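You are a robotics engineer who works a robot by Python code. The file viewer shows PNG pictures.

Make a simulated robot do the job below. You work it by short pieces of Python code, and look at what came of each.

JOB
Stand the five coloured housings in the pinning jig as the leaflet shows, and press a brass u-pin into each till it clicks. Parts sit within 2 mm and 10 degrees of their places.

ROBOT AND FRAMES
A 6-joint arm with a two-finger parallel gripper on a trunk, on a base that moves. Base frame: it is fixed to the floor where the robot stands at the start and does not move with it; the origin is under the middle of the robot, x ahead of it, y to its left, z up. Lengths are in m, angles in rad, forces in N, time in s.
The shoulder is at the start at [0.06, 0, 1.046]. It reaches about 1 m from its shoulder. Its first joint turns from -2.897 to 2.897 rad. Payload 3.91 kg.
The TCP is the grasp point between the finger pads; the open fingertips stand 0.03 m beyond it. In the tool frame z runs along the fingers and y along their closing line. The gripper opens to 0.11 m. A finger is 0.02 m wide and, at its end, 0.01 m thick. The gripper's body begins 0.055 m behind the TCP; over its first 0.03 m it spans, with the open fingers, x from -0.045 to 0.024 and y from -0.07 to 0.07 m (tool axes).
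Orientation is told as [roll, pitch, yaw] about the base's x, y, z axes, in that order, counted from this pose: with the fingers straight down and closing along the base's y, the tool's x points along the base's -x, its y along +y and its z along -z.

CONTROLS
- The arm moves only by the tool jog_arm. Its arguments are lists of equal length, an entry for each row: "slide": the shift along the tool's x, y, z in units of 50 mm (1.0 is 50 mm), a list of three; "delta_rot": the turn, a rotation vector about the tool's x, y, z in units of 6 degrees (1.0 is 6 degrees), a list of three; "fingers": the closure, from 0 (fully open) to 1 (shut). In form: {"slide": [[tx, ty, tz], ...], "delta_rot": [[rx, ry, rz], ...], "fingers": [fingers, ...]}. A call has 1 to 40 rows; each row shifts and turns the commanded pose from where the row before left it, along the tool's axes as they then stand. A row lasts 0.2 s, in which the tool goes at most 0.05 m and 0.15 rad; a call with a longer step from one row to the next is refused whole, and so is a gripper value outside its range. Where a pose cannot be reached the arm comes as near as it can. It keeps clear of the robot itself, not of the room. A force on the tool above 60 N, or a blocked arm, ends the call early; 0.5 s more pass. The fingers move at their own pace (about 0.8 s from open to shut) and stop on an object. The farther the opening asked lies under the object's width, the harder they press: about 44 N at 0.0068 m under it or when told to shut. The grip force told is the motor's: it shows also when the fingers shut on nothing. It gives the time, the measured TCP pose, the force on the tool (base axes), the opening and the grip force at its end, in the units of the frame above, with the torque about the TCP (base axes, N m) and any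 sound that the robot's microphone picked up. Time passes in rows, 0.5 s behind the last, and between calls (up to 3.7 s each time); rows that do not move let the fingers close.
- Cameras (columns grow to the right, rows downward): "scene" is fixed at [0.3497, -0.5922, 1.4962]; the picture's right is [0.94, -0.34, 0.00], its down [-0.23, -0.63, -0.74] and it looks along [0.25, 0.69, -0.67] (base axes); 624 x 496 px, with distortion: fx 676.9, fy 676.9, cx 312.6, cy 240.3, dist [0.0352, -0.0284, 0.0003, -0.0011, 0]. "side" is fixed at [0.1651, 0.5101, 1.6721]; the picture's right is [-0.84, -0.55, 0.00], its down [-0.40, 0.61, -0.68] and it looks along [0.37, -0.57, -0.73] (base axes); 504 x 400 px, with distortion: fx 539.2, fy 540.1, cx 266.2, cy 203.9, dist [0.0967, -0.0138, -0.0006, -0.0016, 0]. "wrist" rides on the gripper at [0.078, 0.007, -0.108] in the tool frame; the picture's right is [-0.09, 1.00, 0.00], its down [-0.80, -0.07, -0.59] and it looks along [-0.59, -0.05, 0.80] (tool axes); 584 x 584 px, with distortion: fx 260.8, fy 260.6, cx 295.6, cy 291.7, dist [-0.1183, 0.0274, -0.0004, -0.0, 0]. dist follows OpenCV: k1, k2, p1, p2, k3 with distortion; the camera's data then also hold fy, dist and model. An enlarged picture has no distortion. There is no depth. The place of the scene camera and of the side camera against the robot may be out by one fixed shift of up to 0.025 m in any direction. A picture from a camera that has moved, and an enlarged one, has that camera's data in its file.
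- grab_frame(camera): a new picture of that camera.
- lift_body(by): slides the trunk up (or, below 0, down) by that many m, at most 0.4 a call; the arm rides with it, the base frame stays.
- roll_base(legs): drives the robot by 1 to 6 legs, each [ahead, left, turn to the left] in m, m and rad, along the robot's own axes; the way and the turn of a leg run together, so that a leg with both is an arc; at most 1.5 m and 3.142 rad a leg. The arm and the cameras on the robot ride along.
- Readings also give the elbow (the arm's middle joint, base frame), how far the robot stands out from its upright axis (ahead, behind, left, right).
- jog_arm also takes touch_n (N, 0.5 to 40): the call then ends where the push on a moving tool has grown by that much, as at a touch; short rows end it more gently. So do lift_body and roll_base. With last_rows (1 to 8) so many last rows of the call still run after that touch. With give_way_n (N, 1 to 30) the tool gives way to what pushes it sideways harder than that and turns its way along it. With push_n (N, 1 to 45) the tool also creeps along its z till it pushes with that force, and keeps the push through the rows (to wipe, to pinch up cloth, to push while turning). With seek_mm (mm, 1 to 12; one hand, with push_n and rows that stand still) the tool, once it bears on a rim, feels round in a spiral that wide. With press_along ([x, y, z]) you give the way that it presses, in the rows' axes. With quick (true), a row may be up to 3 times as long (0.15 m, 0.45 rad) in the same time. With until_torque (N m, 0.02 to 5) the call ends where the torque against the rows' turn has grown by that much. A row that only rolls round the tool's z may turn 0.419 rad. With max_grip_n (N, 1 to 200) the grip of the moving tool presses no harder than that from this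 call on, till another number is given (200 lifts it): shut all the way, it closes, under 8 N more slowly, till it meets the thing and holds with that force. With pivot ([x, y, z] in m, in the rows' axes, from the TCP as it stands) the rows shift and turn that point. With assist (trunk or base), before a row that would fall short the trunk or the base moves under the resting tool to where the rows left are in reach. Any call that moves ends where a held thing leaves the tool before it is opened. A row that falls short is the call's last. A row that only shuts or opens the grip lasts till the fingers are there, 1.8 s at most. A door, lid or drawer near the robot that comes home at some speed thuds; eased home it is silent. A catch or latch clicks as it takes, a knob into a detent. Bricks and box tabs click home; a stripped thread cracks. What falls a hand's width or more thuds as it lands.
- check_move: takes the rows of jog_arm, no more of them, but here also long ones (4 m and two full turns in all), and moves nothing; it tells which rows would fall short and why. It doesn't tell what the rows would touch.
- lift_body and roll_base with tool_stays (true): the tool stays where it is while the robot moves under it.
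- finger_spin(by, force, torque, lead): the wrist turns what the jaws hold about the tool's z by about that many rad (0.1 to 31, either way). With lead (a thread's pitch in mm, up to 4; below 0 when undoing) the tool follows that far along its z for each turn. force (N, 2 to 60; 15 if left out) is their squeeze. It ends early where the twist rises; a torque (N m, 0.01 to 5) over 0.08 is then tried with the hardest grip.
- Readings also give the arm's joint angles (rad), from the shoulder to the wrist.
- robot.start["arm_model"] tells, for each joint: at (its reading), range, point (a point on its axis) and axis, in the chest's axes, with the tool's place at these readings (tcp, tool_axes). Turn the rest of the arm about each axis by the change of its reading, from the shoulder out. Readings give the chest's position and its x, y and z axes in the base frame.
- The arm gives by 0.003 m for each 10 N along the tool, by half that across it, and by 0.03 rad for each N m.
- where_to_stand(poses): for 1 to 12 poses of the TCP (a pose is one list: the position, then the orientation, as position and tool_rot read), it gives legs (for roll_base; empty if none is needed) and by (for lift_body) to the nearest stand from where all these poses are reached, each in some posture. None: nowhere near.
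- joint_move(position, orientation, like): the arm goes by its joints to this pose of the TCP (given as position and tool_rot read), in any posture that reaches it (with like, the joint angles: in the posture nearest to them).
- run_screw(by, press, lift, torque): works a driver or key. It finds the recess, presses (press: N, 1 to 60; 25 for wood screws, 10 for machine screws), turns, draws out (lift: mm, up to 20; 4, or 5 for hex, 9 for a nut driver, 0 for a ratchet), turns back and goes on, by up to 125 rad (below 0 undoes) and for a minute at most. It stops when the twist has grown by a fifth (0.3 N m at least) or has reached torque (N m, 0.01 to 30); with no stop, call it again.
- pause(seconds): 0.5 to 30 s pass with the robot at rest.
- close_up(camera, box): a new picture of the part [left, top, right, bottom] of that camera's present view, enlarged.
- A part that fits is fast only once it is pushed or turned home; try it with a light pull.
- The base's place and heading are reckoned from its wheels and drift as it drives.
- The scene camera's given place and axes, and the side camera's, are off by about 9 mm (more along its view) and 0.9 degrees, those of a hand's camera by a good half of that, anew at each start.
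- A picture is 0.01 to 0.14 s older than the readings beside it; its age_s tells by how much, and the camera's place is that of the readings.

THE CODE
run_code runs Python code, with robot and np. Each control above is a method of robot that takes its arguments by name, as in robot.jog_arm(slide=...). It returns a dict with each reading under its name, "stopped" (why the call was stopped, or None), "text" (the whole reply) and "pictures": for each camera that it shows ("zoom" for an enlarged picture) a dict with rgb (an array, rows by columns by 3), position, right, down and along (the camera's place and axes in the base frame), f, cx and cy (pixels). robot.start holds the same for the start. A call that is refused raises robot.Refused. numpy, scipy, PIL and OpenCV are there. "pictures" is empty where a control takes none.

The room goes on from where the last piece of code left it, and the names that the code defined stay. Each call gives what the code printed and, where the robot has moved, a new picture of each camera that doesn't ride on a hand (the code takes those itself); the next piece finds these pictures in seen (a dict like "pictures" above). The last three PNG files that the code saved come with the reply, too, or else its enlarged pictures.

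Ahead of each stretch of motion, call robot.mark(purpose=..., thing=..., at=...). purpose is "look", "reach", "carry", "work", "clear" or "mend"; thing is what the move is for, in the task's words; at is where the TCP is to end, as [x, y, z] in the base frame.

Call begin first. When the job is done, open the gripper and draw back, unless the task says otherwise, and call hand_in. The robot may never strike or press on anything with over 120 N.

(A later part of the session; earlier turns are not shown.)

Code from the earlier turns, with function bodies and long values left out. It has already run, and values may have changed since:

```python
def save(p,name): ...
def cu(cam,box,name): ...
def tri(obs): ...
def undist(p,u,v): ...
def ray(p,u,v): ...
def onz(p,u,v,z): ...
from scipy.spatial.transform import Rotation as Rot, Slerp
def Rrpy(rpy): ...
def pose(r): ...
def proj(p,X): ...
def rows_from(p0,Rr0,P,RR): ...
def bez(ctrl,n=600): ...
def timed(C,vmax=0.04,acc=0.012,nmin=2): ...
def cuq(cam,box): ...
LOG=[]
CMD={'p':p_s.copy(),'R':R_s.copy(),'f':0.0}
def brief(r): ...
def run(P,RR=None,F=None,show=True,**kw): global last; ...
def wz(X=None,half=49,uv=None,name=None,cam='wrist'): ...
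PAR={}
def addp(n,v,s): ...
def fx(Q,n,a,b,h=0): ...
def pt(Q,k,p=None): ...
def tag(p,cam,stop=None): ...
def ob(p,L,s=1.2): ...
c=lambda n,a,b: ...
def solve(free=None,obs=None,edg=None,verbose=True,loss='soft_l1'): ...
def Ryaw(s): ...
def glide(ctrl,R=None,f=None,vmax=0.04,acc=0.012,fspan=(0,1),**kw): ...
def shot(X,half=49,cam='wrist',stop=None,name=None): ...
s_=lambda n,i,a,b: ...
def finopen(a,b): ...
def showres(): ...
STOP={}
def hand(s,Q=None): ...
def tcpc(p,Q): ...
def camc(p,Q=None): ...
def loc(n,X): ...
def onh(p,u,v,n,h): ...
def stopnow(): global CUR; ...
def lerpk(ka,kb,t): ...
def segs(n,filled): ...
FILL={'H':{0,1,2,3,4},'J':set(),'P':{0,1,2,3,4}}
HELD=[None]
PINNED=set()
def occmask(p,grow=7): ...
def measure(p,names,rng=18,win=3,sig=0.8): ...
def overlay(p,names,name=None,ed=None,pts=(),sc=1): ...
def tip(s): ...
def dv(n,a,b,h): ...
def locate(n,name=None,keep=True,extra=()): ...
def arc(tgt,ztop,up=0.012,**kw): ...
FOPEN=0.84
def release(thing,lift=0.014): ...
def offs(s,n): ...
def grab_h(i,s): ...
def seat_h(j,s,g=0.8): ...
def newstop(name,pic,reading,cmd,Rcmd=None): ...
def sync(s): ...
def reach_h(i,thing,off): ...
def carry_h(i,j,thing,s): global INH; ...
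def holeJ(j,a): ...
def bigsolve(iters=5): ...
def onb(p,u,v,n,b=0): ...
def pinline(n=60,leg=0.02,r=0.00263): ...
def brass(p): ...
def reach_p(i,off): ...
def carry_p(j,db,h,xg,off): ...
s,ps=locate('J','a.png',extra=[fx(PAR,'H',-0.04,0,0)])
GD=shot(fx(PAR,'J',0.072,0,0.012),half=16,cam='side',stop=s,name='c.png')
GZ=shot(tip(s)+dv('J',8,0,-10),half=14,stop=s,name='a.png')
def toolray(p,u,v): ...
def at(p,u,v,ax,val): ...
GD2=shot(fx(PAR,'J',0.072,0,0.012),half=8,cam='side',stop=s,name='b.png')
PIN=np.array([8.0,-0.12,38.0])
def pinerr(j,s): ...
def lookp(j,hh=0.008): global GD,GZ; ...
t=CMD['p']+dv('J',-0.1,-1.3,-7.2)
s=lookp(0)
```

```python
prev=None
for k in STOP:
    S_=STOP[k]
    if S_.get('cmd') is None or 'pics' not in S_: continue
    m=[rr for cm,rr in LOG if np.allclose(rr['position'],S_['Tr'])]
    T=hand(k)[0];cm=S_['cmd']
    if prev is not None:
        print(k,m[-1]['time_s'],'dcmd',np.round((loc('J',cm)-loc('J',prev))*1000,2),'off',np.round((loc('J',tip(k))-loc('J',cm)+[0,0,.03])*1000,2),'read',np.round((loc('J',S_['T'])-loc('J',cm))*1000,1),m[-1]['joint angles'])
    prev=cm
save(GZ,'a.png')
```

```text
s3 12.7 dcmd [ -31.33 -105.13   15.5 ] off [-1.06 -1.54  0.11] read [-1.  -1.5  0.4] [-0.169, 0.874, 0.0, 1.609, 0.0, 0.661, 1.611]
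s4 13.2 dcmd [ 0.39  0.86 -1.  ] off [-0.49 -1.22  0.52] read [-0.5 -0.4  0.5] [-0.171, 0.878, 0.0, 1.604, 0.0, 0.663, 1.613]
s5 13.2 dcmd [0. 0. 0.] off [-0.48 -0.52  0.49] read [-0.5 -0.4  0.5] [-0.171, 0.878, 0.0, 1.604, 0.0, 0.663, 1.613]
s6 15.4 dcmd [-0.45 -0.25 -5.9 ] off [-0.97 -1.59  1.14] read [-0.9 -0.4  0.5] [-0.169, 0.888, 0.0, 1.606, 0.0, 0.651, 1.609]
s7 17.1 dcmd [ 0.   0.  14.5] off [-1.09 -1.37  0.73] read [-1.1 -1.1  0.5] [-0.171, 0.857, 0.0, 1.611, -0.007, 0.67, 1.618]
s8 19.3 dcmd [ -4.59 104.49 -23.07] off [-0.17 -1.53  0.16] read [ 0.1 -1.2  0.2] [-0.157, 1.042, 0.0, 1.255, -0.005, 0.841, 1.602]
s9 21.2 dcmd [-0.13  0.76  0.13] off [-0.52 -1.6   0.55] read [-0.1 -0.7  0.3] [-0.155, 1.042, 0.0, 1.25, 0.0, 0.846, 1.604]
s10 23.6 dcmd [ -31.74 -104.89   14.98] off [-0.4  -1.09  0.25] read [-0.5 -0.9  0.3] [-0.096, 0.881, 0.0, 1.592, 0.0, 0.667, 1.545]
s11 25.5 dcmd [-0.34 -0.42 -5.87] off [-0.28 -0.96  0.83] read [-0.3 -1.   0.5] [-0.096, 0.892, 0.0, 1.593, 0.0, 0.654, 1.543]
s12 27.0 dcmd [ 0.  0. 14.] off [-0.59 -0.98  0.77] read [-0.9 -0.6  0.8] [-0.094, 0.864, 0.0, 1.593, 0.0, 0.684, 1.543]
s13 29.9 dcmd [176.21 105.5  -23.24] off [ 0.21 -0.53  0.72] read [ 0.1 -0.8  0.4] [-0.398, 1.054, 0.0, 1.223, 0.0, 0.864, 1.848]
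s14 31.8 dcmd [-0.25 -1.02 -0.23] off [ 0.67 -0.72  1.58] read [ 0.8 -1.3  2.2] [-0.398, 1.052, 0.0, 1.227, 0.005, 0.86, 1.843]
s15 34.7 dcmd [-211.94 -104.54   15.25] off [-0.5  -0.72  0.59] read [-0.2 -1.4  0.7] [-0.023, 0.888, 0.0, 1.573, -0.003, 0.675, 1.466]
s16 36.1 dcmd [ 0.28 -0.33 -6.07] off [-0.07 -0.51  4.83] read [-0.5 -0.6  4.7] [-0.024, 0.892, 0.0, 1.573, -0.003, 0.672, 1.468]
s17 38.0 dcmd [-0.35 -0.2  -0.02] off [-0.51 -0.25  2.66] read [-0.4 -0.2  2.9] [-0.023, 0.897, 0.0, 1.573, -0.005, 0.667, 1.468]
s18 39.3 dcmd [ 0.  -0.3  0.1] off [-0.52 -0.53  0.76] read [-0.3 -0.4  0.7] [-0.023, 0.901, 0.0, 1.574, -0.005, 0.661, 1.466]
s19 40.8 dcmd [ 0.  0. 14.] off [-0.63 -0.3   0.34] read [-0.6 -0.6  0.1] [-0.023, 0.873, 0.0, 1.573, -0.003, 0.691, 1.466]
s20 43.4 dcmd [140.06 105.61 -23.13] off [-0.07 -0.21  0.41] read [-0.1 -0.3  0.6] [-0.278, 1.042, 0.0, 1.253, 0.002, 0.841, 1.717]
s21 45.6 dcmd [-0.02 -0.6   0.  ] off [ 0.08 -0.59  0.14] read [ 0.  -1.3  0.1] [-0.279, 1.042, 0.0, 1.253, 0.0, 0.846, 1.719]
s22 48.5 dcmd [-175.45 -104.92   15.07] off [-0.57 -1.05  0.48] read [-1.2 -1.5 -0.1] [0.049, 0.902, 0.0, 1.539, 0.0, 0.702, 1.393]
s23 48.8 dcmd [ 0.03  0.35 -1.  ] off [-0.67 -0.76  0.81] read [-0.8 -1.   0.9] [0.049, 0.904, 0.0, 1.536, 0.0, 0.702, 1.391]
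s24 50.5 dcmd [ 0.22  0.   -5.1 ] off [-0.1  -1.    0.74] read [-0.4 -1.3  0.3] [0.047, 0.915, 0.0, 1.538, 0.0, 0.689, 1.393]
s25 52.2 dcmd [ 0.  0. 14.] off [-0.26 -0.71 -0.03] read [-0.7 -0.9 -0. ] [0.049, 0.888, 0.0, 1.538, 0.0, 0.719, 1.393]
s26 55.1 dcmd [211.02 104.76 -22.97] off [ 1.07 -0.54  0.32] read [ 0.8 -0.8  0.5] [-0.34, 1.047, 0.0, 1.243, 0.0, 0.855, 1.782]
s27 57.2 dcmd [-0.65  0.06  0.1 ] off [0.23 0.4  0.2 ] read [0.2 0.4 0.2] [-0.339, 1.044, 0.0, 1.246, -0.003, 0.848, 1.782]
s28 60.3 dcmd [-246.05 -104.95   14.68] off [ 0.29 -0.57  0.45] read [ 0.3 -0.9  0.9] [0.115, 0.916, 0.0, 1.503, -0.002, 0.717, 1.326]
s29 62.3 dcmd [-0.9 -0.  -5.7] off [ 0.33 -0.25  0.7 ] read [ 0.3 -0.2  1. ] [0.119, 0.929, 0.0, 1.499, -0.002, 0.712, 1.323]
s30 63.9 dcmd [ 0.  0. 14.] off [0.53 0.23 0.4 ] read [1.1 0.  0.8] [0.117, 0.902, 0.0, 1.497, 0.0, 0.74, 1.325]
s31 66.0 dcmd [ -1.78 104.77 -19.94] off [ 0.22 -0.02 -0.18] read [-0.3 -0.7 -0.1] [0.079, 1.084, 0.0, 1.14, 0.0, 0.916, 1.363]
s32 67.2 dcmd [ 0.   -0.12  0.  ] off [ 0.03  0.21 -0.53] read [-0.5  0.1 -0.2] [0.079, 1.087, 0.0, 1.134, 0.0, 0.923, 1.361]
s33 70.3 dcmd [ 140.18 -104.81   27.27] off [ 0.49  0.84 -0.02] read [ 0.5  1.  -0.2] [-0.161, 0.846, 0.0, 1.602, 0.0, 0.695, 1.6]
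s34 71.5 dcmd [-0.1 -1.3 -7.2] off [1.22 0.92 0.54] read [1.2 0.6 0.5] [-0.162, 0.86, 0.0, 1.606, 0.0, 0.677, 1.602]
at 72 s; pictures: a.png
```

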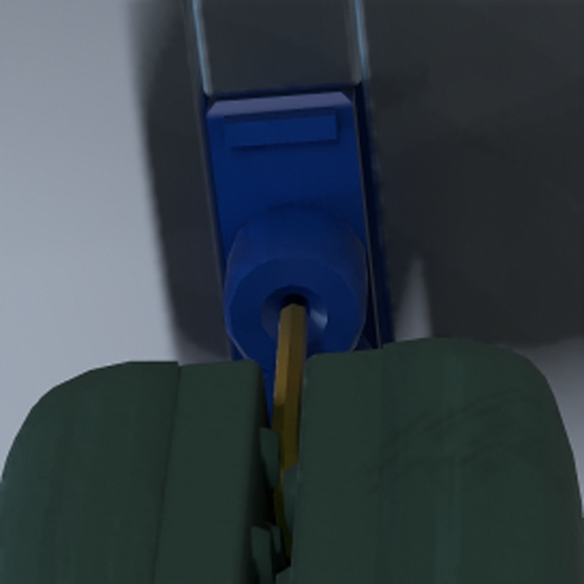

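```python
AM=robot.start['arm_model'];DQ=np.radians(0.1);JI=[0,1,3,4,5,6]
def FK(q):
    R=np.eye(3);t=np.zeros(3)
    for i in JI:
        ax=np.array(AM['axis'][i],float);ax/=np.linalg.norm(ax);p=np.array(AM['point'][i])
        Ri=Rot.from_rotvec(ax*(q[i]-AM['at'][i])).as_matrix();t=t+R@(p-Ri@p);R=R@Ri
    U,_,Vt=np.linalg.svd(np.array(AM['tool_axes']).T)
    return R@np.array(AM['tcp'])+t+[0.001,0,1.046],R@U@Vt
def qnow(): return np.round(np.array(last['joint angles'])/DQ)*DQ
import itertools
GRID=np.array(list(itertools.product((-1,0,1),(-2,-1,0,1,2),(-2,-1,0,1,2),(-3,-2,-1,0,1,2,3),(-3,-2,-1,0,1,2,3),(-2,-1,0,1,2))))
def lattice(wants,P=None,wz_=0.25,verbose=True):
    # wants: list of (da,db,dh) in mm for tool point P, relative to now
    P=(PIN if P is None else P)/1000;q=qnow();T0,Ra=FK(q);B=np.array([dv('J',1000,0,0),dv('J',0,1000,0),[0,0,1]])
    Jm=np.zeros((6,6))
    for k,i in enumerate(JI):
        q1=q.copy();q1[i]+=DQ;T,R=FK(q1);Jm[:3,k]=B@(T+R@P-T0-Ra@P)*1000;Jm[3:,k]=B@Rot.from_matrix(R@Ra.T).as_rotvec()*1000
    Wt=np.array([1,1,wz_,0.03,0.03,0.03]);Ps=[];Rs=[];prev=None
    for w in wants:
        w6=np.r_[w,0,0,0];n=np.round(np.linalg.solve(Jm,w6))+GRID
        cost=(((n@Jm.T-w6)*Wt)**2).sum(1)
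        if prev is not None: cost+=0.01*(n[:,0]!=prev[0])+0.003*(n[:,3]!=prev[3])
        n=n[np.argmin(cost)];prev=n;q1=q.copy();q1[JI]+=n*DQ;T,R=FK(q1)
        if verbose: print(n.astype(int),np.round(B@(T+R@P-T0-Ra@P)*1000,2),np.round((Jm@n)[3:],1))
        Ps.append(CMD['p']+T-T0);Rs.append(R@Ra.T@CMD['R'])
    return np.array(Ps),Rs,q
e=pinerr(0,s)
Ps,Rs,q0=lattice([(-e[0],-e[1],-e[2]+h) for h in (1.0,0.2,-0.6,-1.4,-2.2)])
robot.mark(purpose='work',thing='brass u-pin',at=(Ps[-1]-[0,0,0.004]).tolist())
r=run(Ps,Rs,touch_n=5);print((qnow()-q0)[JI]/DQ);print(r['text'][-300:])
s=lookp(0)
```

```text
[ 1  1  0 -1 -1 -1] [-1.1   0.01 -0.78] [-0.  -1.1  1.4]
[ 1  2  0 -1 -2 -1] [-1.1   0.02 -1.61] [-0.  -1.1  1.4]
[ 1  2  1 -1 -4  0] [-1.1  -0.09 -1.94] [-1.8 -1.  -0.4]
[ 1  3  1 -1 -5  0] [-1.1  -0.08 -2.77] [-1.8 -1.  -0.4]
[ 1  4  1 -1 -6  0] [-1.1  -0.08 -3.61] [-1.8 -1.  -0.4]
time_s=72.9 | position=[0.5431, 0.0127, 0.8445] | tool_rot=[-0.001, -0.001, -1.441] | ft_force=[0.9, 0.0, 0.5] | torque=[-0.02, 0.01, -0.01] | width=0.0004 | gripper_force=44.1 | stopped=None  err mm [-0.62  2.32  1.78]
[ 2.  2.  1.  0. -4. -1.]
allow a turn about the tool's z of: [1.396, -4.538]
trunk travel left (down, up): [-0.461, 0.079]
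robot x, y, heading: [0.0027, -0.0005, 0.002]
stands out: [0.603, 0.28, 0.28, 0.28]
chest position: [0.0017, 0.0001, 1.0459]
chest axes: [[1.0, 0.0, -0.0014], [0.0, 1.0, -0.0002], [0.0014, 0.0002, 1.0]]
s35 n 117 rms 0.55 tip in J [66.73 -0.6  12.48] hand-cmd [1.09 0.43 1.28] rot [-1.   2.3  0.6]
pin-hole [-0.1774 -0.6427 -1.2067] hole px [294.1804 313.6631] tip px [280.94   306.4006]
at 73 s; pictures: scene, side, a.png, b.png
```

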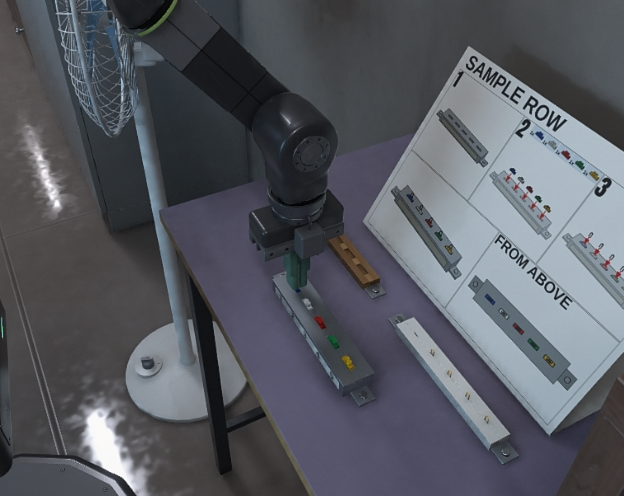

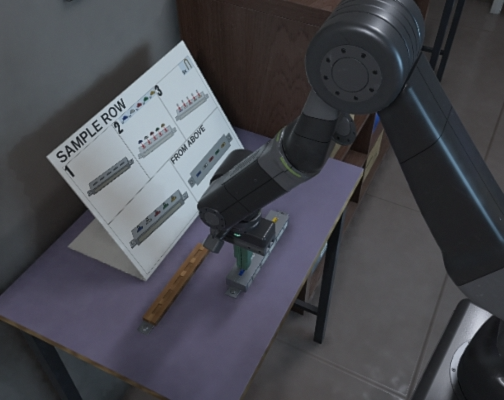

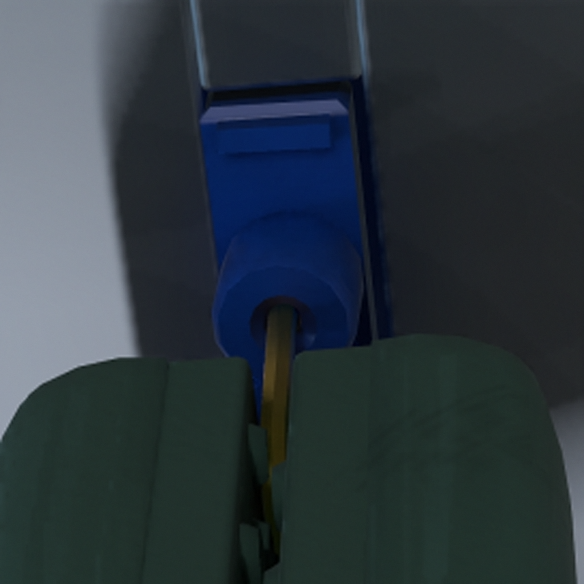

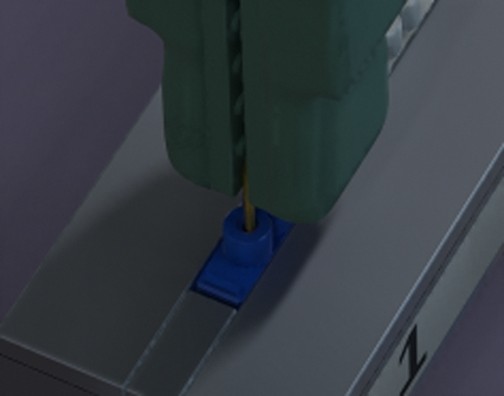

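```python
t=CMD['p']+dv('J',0,0.35,0)
P=[t]+[t+dv('J',0,0,-d) for d in np.arange(0.7,6.4,0.7)]
r=run(P,touch_n=7);print(r['text'])
s=lookp(0)
```

```text
time_s=75.8 | position=[0.5456, 0.0118, 0.8387] | tool_rot=[-0.001, -0.001, -1.439] | ft_force=[0.5, 0.8, 2.5] | torque=[0.04, -0.01, 0.01] | width=0.0004 | gripper_force=43.9 | stopped=stopped in row 10: the force on the tool changed by as much as was asked; the commanded pose now lies on the row's line, as far along as the tool got  err mm [1.53 1.38 2.28]
time_s: 75.8
position: [0.5456, 0.0118, 0.8387]
tool_rot: [-0.001, -0.001, -1.439]
ft_force: [0.5, 0.8, 2.5]
torque: [0.04, -0.01, 0.01]
width: 0.0004
gripper_force: 43.9
joint angles: [-0.159, 0.874, 0.0, 1.604, 0.0, 0.661, 1.599]
elbow: [0.3525, 0.0472, 1.3619]
joints allow a turn about the tool's z of: [1.396, -4.538]
trunk travel left (down, up): [-0.461, 0.079]
robot x, y, heading: [0.0027, -0.0005, 0.002]
stands out: [0.604, 0.28, 0.28, 0.28]
chest position: [0.0016, 0.0002, 1.0459]
chest axes: [[1.0, 0.0, -0.0013], [0.0, 1.0, -0.0003], [0.0013, 0.0003, 1.0]]
heard: snap
stopped in row 10: the force on the tool changed by as much as was asked; the commanded pose now lies on the row's line, as far along as the tool got
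s36 n 115 rms 0.51 tip in J [66.89  0.36  8.01] hand-cmd [1.21 1.01 3.11] rot [0.3 1.3 1.4]
pin-hole [-0.0138  0.3242 -5.6727] hole px [294.6827 314.9733] tip px [307.24   256.3006]
at 76 s; pictures: scene, side, a.png, b.png
```

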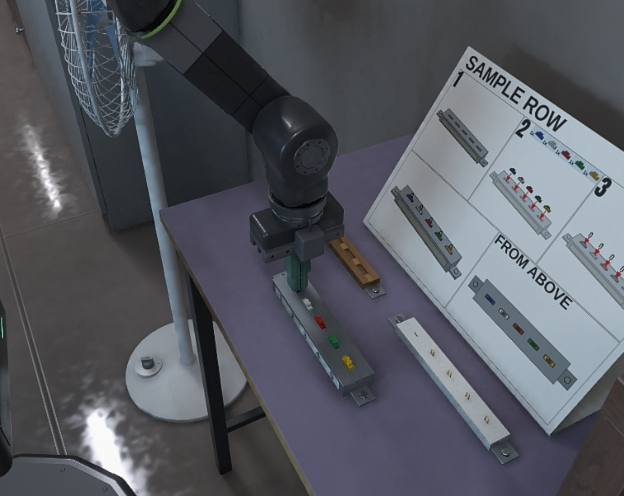

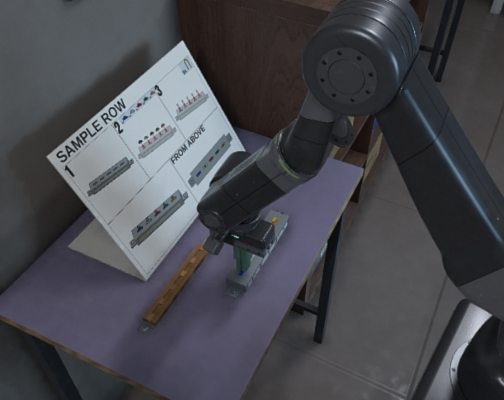

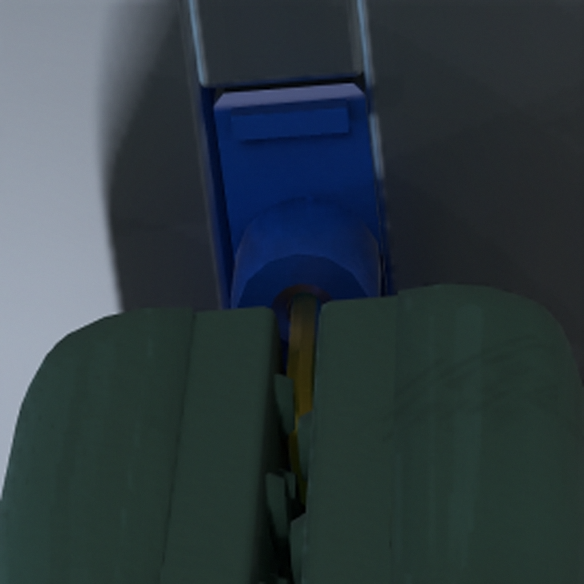

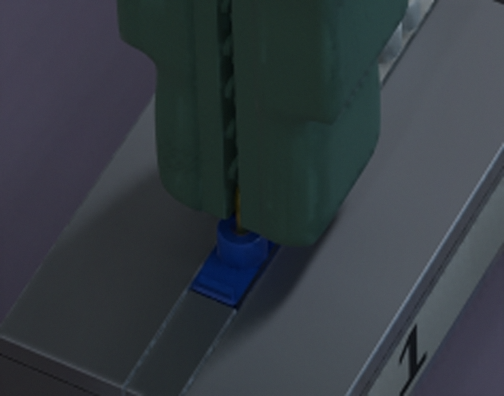

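```python
CMD['p']=CMD['p']+[0,0,0.002]
t=CMD['p'].copy()
P=[t+dv('J',0,0,-d) for d in (0.8,1.6,2.3,2.8,2.8,2.8)]
r=run(P);print([l for l in r['text'].split('\n') if 'heard' in l or 'mean' in l])
s=lookp(0)
```

```text
time_s=77.0 | position=[0.5453, 0.0117, 0.8383] | tool_rot=[-0.001, -0.001, -1.439] | ft_force=[-0.5, 0.0, 7.2] | torque=[-0.01, 0.03, -0.06] | width=0.0004 | gripper_force=43.8 | stopped=None  err mm [1.23 1.28 2.68]
['mean force: [-0.4, -0.67, 7.39]']
s37 n 116 rms 0.50 tip in J [66.85  0.1   7.7 ] hand-cmd [1.17 0.74 3.6 ] rot [0.4 1.2 1.2]
pin-hole [-0.048   0.065  -5.9786] hole px [295.3095 314.3985] tip px [302.14   253.7006]
at 77 s; pictures: scene, side, a.png, b.png
```

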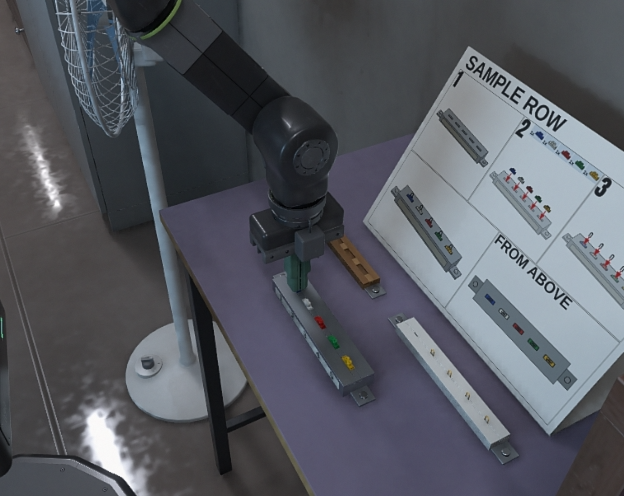

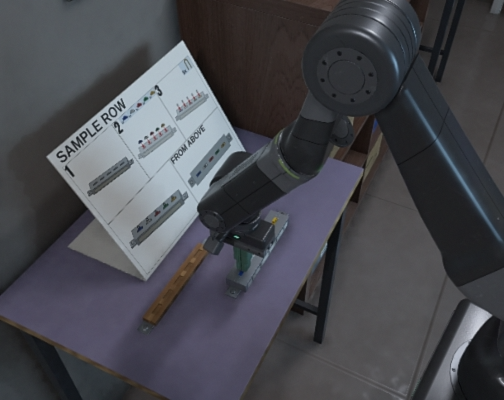

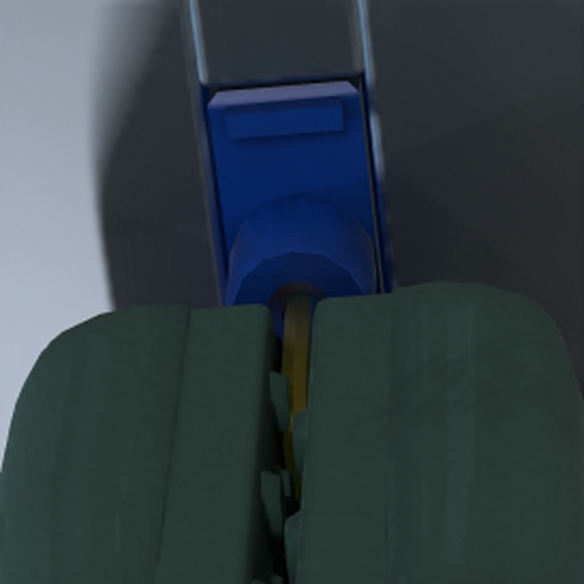

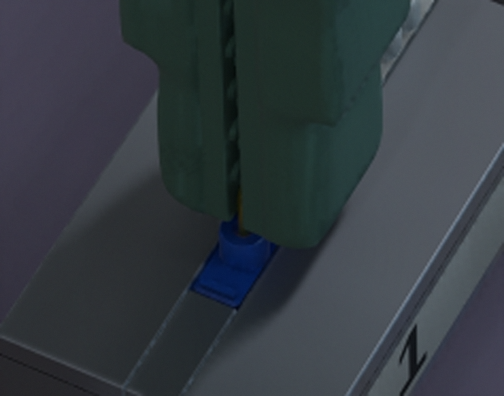

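```python
def release_p(j,unload):
    robot.mark(purpose='clear',thing='brass u-pin',at=(CMD['p']+[0,0,0.016+unload]).tolist())
    p=CMD['p']+[0,0,unload];P,u=timed(bez([p,p+[0,0,0.016]]),0.02,0.006)
    pre=[p] if unload>0.0003 else []
    r=run(np.array(pre+[p]+list(P)),F=[1]*len(pre)+[FOPEN]*(len(P)+1));HELD[0]=None;PINNED.add(j)
    print([l for l in r['text'].split('\n') if 'heard' in l])
    s,ps=locate('J',None,extra=[fx(PAR,'H',-0.04-0.012*j,0,0)])
    return s
s=release_p(0,0.0026)
o=offs(s,'J')
reach_p(1,(0.2,0.3,0.0))
s,ps=locate('P','a.png',extra=[fx(PAR,'J',-0.07,0,0)])
GS=shot(fx(PAR,'J',0.072,0,0.006),half=20,cam='scene',stop=s,name='b.png')
GD=shot(fx(PAR,'J',0.072,0,0.006),half=16,cam='side',stop=s,name='c.png')
```

```text
time_s=78.8 | position=[0.5447, 0.0106, 0.8545] | tool_rot=[-0.001, -0.001, -1.439] | ft_force=[-0.2, 0.7, 0.0] | torque=[-0.01, -0.01, 0.0] | width=0.0173 | gripper_force=0.3 | stopped=None  err mm [0.63 0.18 0.28]
[]
s38 n 103 rms 0.62 tip in J [66.39 -0.81 23.48] hand-cmd [ 0.7  -0.16  0.78] rot [0.5 1.2 2.1]
time_s=81.5 | position=[0.6724, -0.1487, 0.8257] | tool_rot=[0.004, -0.001, -1.439] | ft_force=[0.0, 0.0, -0.2] | torque=[-0.02, -0.01, 0.02] | width=0.0173 | gripper_force=0.0 | stopped=None  err mm [ 1.3   0.57 -0.75]
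s39 n 135 rms 0.65 tip in P [30.79  0.1   2.87] hand-cmd [-0.01  0.39 -0.43] rot [ 0.2 -0.6  2. ]
at 82 s; pictures: scene, side, a.png, b.png, c.png
```

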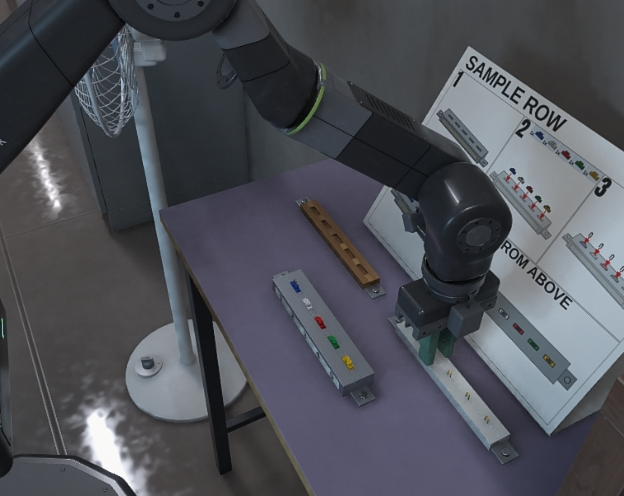

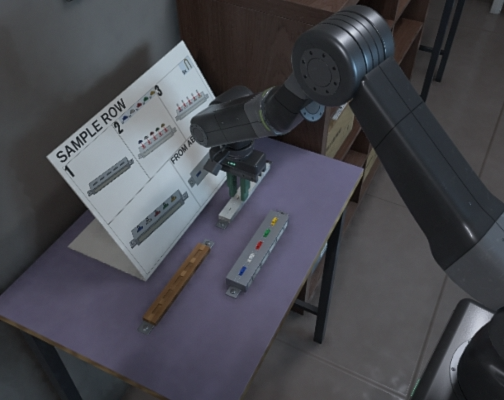

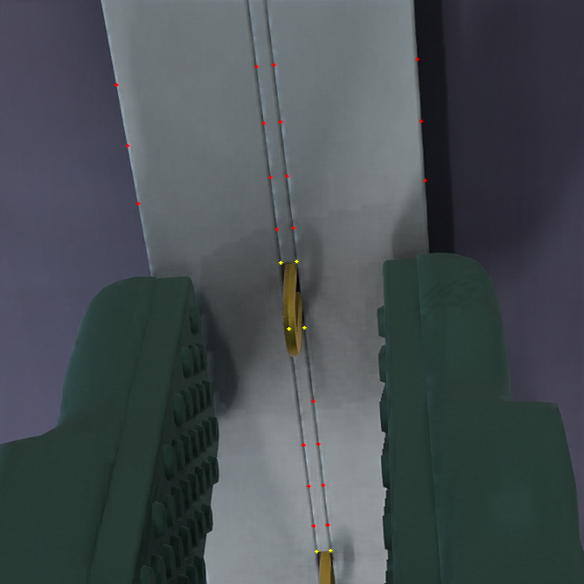

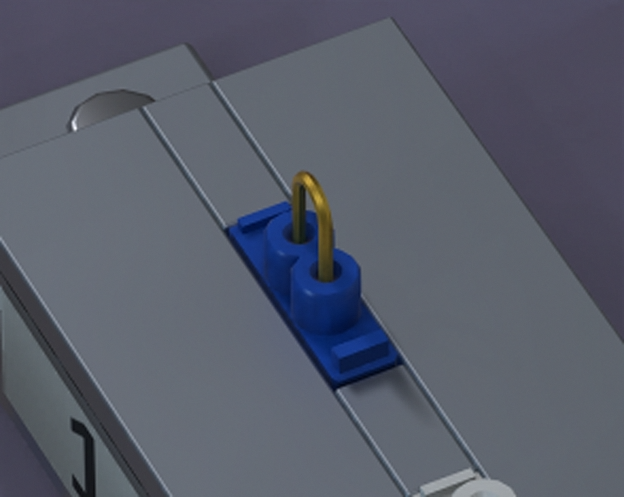

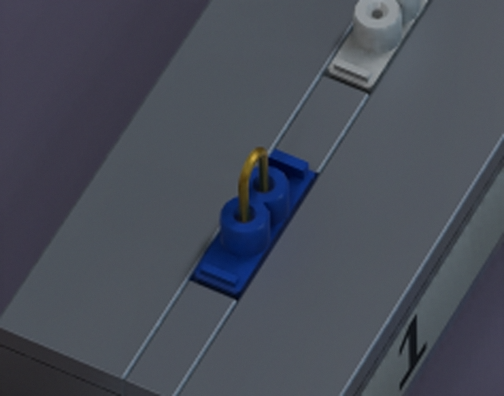

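```python
def grab_p(i,s):
    global PIN
    e=loc('P',tip(s))*1000
    db=-e[1]*0.8 if abs(e[1])>0.2 else 0;dh=(2.9-e[2]) if abs(2.9-e[2])>0.6 else 0
    t=CMD['p']+dv('P',0,db,dh)
    r=run([t,t,t],F=[0.92,1,1],max_grip_n=45);HELD[0]='p'
    s,ps=locate('P',None,extra=[fx(PAR,'J',-0.08,0,0)])
    e=loc('P',tip(s))*1000;PIN=np.array([(2-i)*36+2.55-e[0],-0.12,35.43+e[2]]);print('PIN',PIN)
    return s,e
s,e=grab_p(1,s)
assert last['width']>0.0002 and abs(last['ft_force'][0])<4
carry_p(1,-e[1]*0.7,16.0,PIN[0]-2.64,(0.6,0.6,0.2));FILL['P'].discard(1)
s=lookp(1)
```

```text
time_s=82.9 | position=[0.6723, -0.1487, 0.826] | tool_rot=[0.002, -0.001, -1.441] | ft_force=[0.6, 0.1, -0.6] | torque=[0.01, -0.03, 0.02] | width=0.0003 | gripper_force=43.8 | stopped=None  err mm [ 1.2   0.57 -0.45]
s40 n 118 rms 0.73 tip in P [30.81 -0.1   3.12] hand-cmd [-0.01  0.25 -0.18] rot [0.6 1.8 1.3]
PIN [ 7.7385 -0.12   38.5511]
time_s=86.0 | position=[0.5481, -0.0247, 0.8459] | tool_rot=[0.002, -0.001, -1.441] | ft_force=[-0.4, 0.4, -0.4] | torque=[0.01, -0.01, 0.0] | width=0.0003 | gripper_force=43.8 | stopped=None  err mm [-0.4   0.12 -1.42]
s41 n 147 rms 0.53 tip in J [30.73 -0.26 15.4 ] hand-cmd [ 0.59  0.43 -0.4 ] rot [ 0.3 -2.   0.9]
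pin-hole [-0.0313 -0.2354  1.1671] hole px [295.8635 314.8667] tip px [289.7498 327.497 ]
at 86 s; pictures: scene, side, a.png, b.png
```

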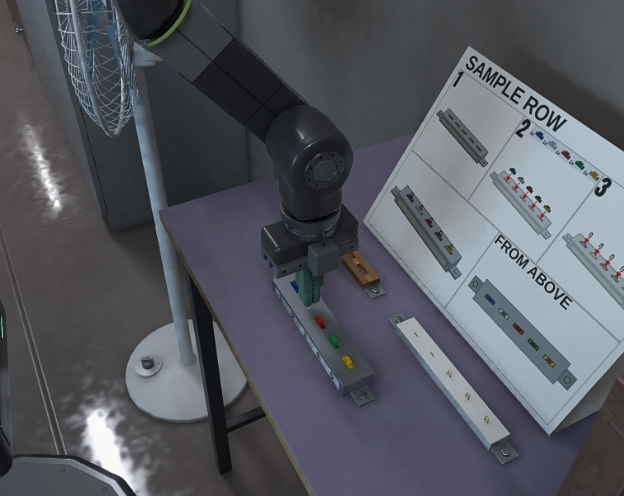

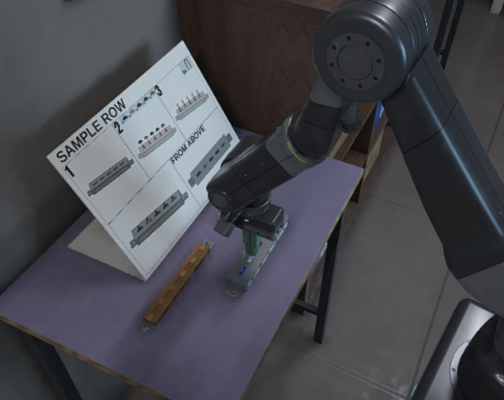

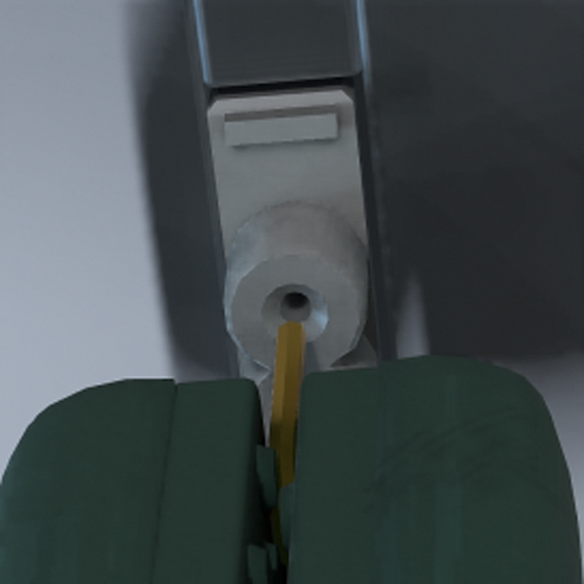

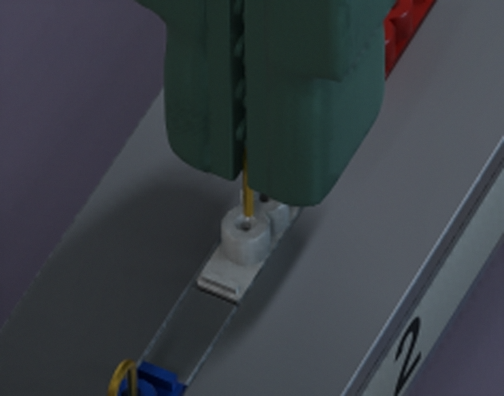

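```python
def press_p(j,s,g=0.8):
    e=pinerr(j,s);o=offs(s,'J');D=e[2]+6.0+3.2
    t=CMD['p']+dv('J',-e[0]*g,-e[1]*g,-min(0.3,e[2]*0.2));D-=min(0.3,e[2]*0.2)
    robot.mark(purpose='work',thing='brass u-pin',at=(t+dv('J',0,0,-D+3.2)).tolist())
    n=int(np.ceil(D/0.85));P=[t]+[t+dv('J',0,0,-d) for d in np.linspace(0,D,n+1)[1:]]
    r=run(P,touch_n=10);heard=[l for l in r['text'].split('\n') if 'heard' in l];print(heard)
    s=lookp(j)
    un=max(0,r['ft_force'][2])*0.00035
    if r['stopped']: CMD['p']=CMD['p']+[0,0,(offs(s,'J')[2]-o[2]-0.3)/1000-un]
    return s,un,heard
s,un,heard=press_p(1,s)
```

```text
time_s=89.0 | position=[0.55, -0.0236, 0.8395] | tool_rot=[0.002, -0.001, -1.439] | ft_force=[0.5, 0.8, 5.3] | torque=[0.05, 0.0, 0.01] | width=0.0003 | gripper_force=43.7 | stopped=None  err mm [1.31 1.18 2.54]
['heard: snap']
s42 n 131 rms 0.49 tip in J [30.61  0.49  8.26] hand-cmd [0.44 0.99 2.82] rot [ 0.4 -1.9  1.7]
pin-hole [-0.1455  0.5084 -5.9757] hole px [295.8793 314.1669] tip px [312.8498 254.997 ]
at 89 s; pictures: scene, side, a.png, b.png
```

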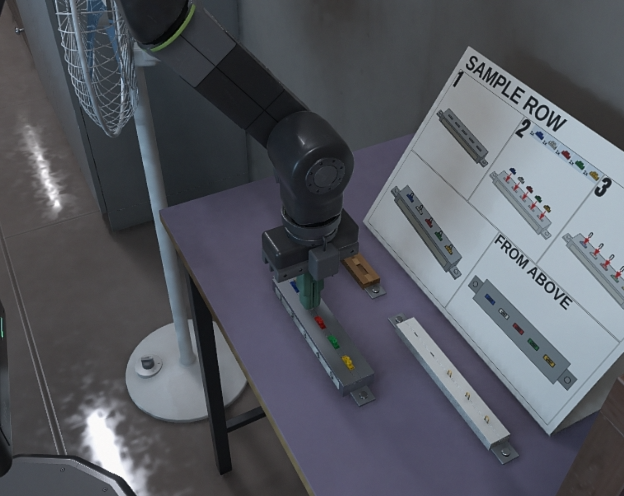

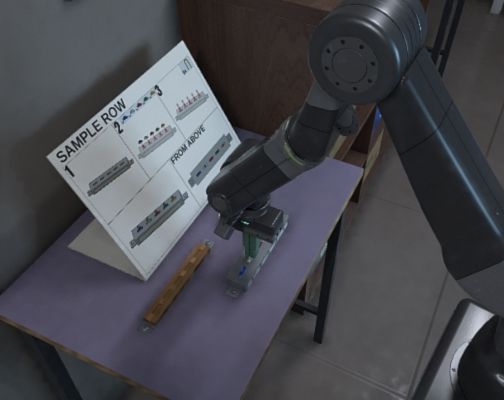

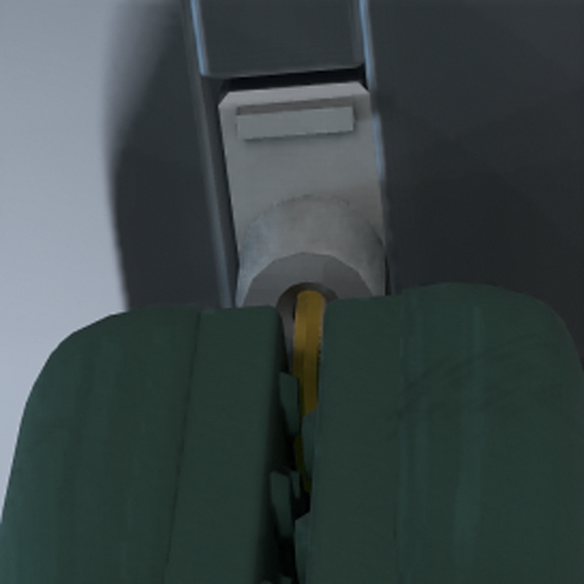

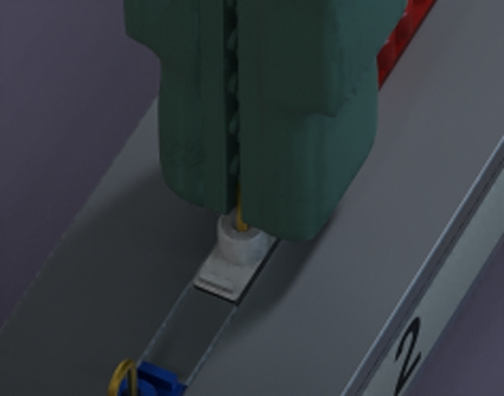

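```python
s=release_p(1,un)
reach_p(2,(0.0,0.4,-0.2))
s,ps=locate('P','a.png',extra=[fx(PAR,'J',-0.08,0,0)])
GS=shot(fx(PAR,'J',0.054,0,0.006),half=26,cam='scene',stop=s,name='b.png')
```

```text
time_s=91.0 | position=[0.5483, -0.0238, 0.8564] | tool_rot=[0.001, 0.001, -1.44] | ft_force=[0.1, 0.7, -0.7] | torque=[-0.04, 0.0, 0.04] | width=0.0173 | gripper_force=0.0 | stopped=None  err mm [-0.39  0.98  1.59]
[]
s43 n 126 rms 0.52 tip in J [30.46  0.11 24.72] hand-cmd [0.24 0.65 1.43] rot [ 1.9 -0.3  1.6]
time_s=93.7 | position=[0.6749, -0.1842, 0.8273] | tool_rot=[0.001, 0.001, -1.44] | ft_force=[0.5, -0.6, 0.1] | torque=[0.01, -0.02, -0.01] | width=0.0173 | gripper_force=0.1 | stopped=None  err mm [-0.68  0.59  0.65]
s44 n 133 rms 0.79 tip in P [-5.08 -0.16  3.41] hand-cmd [-0.16  0.29 -0.09] rot [2.2 1.8 1.6]
at 94 s; pictures: scene, side, a.png, b.png
```

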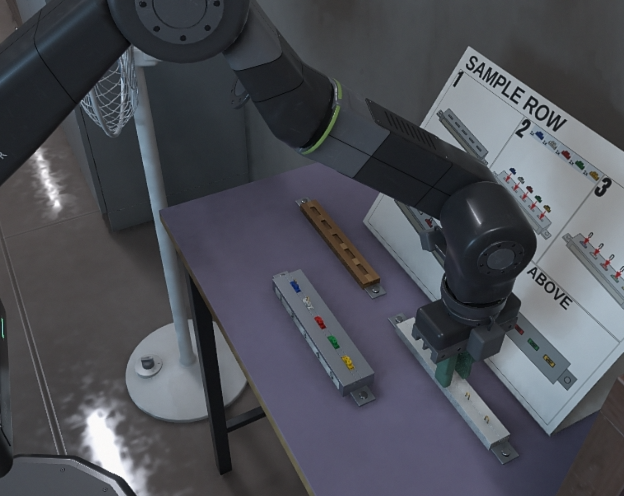

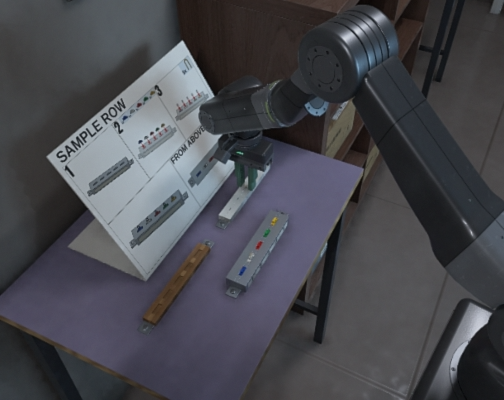

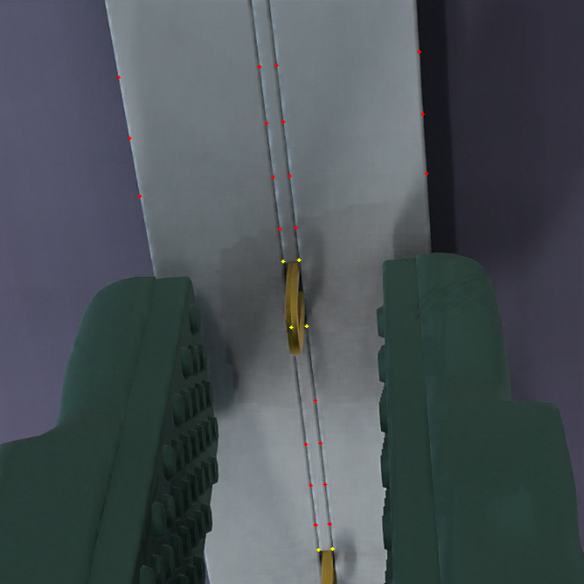

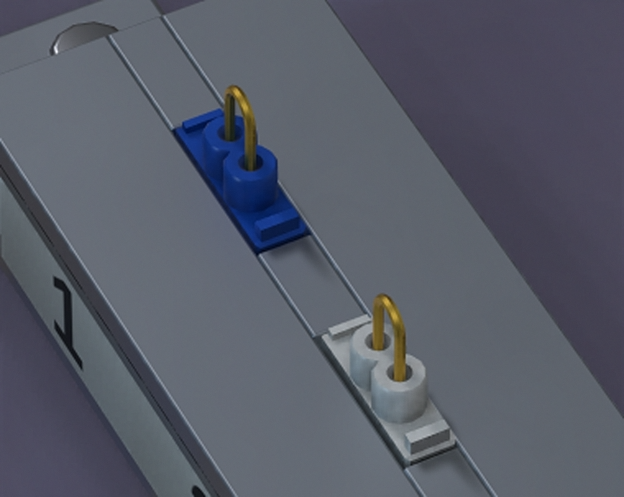

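```python
s,e=grab_p(2,s)
assert last['width']>0.0001 and abs(last['ft_force'][0])<4
carry_p(2,-e[1]*0.7,5.68+PIN[2]-30+1.7,PIN[0]-2.64,(0.5,0.5,0.0));FILL['P'].discard(2)
s=lookp(2)
```

```text
time_s=95.1 | position=[0.6753, -0.1837, 0.8276] | tool_rot=[0.006, -0.002, -1.44] | ft_force=[0.4, -0.9, -0.1] | torque=[0.01, 0.03, -0.01] | width=0.0006 | gripper_force=43.3 | stopped=None  err mm [-0.28  1.09  0.95]
s45 n 117 rms 0.80 tip in P [-4.8   0.34  3.59] hand-cmd [0.21 0.64 0.09] rot [ 0.3 -3.5  1.3]
PIN [ 7.3479 -0.12   39.024 ]
time_s=98.2 | position=[0.5532, -0.0584, 0.8492] | tool_rot=[-0.001, 0.001, -1.442] | ft_force=[-0.2, 0.2, 0.1] | torque=[0.02, 0.02, -0.03] | width=0.0006 | gripper_force=44.0 | stopped=None  err mm [0.07 1.26 1.27]
s46 n 156 rms 0.48 tip in J [-4.79  0.07 17.54] hand-cmd [0.16 0.77 1.13] rot [1.4 2.  0.3]
pin-hole [-0.2782  0.071   2.8429] hole px [294.9925 314.2514] tip px [294.9143 347.6649]
at 98 s; pictures: scene, side, a.png, b.png
```

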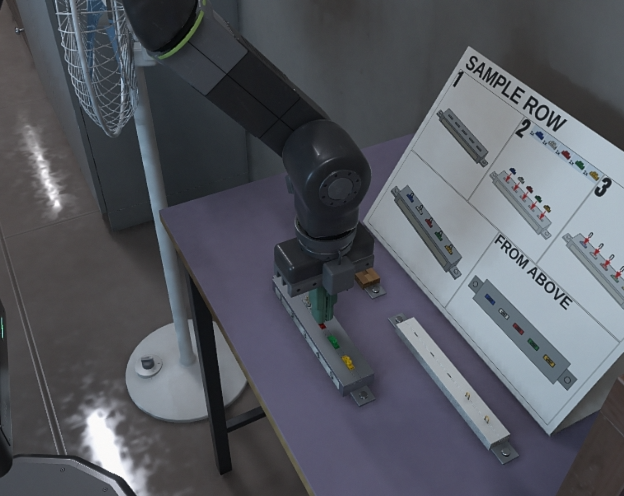

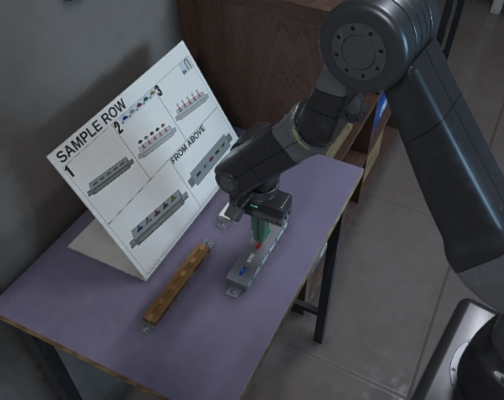

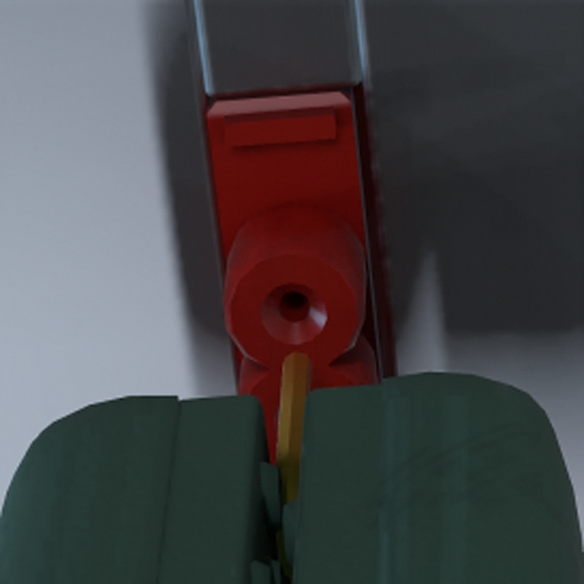

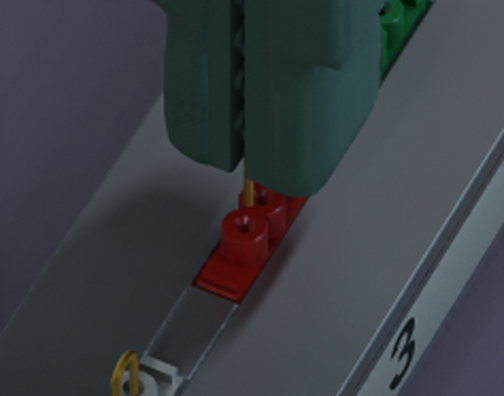

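```python
x=at(GZ,296,358,2,PIN[2]);print(x,at(GD,249,208,1,0));PIN[:2]=x[:2]
print(pinerr(2,s))
s,un,heard=press_p(2,s,g=0.75)
```

```text
[ 6.8527 -0.1271 39.024 ] [ 5.2692  0.     41.0644]
[-0.7735  0.064   2.8422]
time_s=102.0 | position=[0.5542, -0.0586, 0.8413] | tool_rot=[0.001, 0.001, -1.44] | ft_force=[-0.1, -0.1, 1.5] | torque=[0.04, -0.01, 0.0] | width=0.0006 | gripper_force=43.7 | stopped=stopped in row 15: the force on the tool changed by as much as was asked; the commanded pose now lies on the row's line, as far along as the tool got  err mm [1.19 0.49 5.41]
['heard: snap']
s47 n 142 rms 0.46 tip in J [-3.84  0.01  9.02] hand-cmd [0.5  0.73 4.65] rot [2.7 1.1 1.4]
pin-hole [ 0.1963  0.0077 -5.6715] hole px [295.5005 314.1959] tip px [299.9 252.1]
at 102 s; pictures: scene, side, a.png, b.png
```

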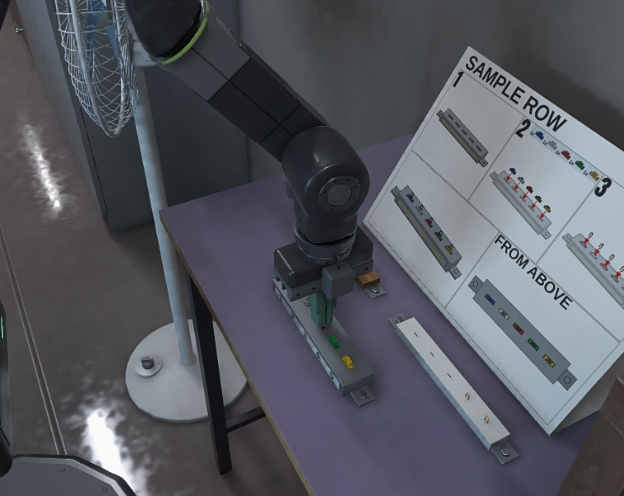

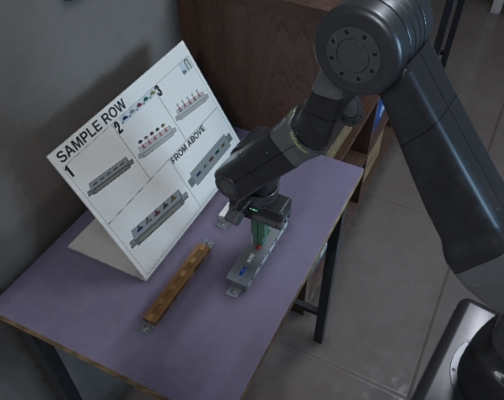

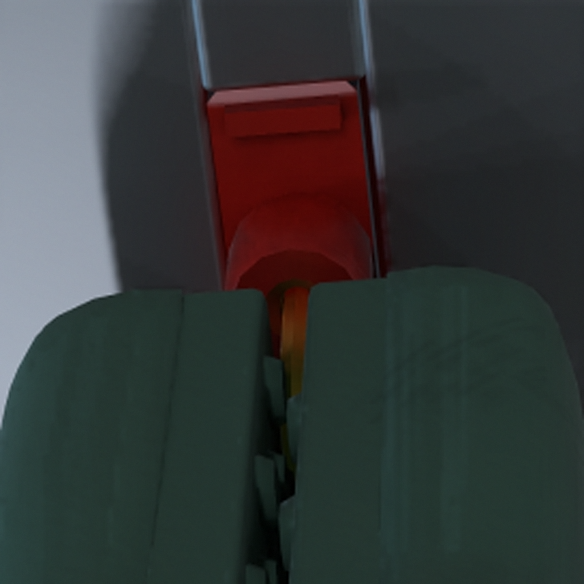

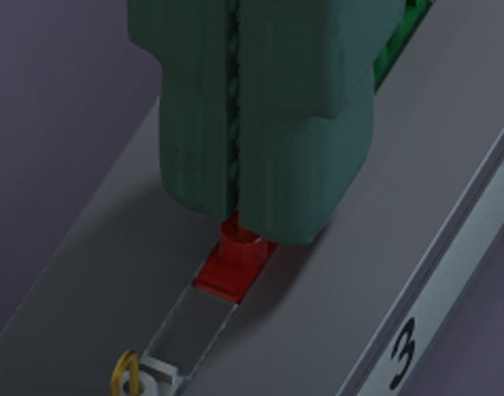

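```python
s=release_p(2,0.0)
o=offs(s,'J')
reach_p(3,(-0.1,0.4,o[2]-1.3+0.3))
s,ps=locate('P','a.png',extra=[fx(PAR,'J',-0.08,0,0)])
GS=shot(fx(PAR,'J',0.018,0,0.006),half=26,cam='scene',stop=s,name='b.png')
```

```text
time_s=103.6 | position=[0.5528, -0.0591, 0.8549] | tool_rot=[-0.001, 0.001, -1.44] | ft_force=[-0.1, 0.4, -0.1] | torque=[-0.04, -0.04, -0.03] | width=0.0172 | gripper_force=0.1 | stopped=None  err mm [-0.21 -0.01  0.32]
[]
s48 n 116 rms 0.50 tip in J [-4.13  0.1  23.93] hand-cmd [0.21 0.82 0.87] rot [2.6 1.1 1.8]
time_s=106.6 | position=[0.6806, -0.2198, 0.8277] | tool_rot=[-0.001, 0.003, -1.44] | ft_force=[0.2, 0.4, 1.2] | torque=[-0.03, 0.02, 0.01] | width=0.0172 | gripper_force=0.0 | stopped=None  err mm [0.42 0.59 1.12]
s49 n 14 rms 0.90 tip in P [-41.3    0.39   4.12] hand-cmd [-0.5   0.83  0.69] rot [3.2 1.8 1.9]
at 107 s; pictures: scene, side, a.png, b.png
```

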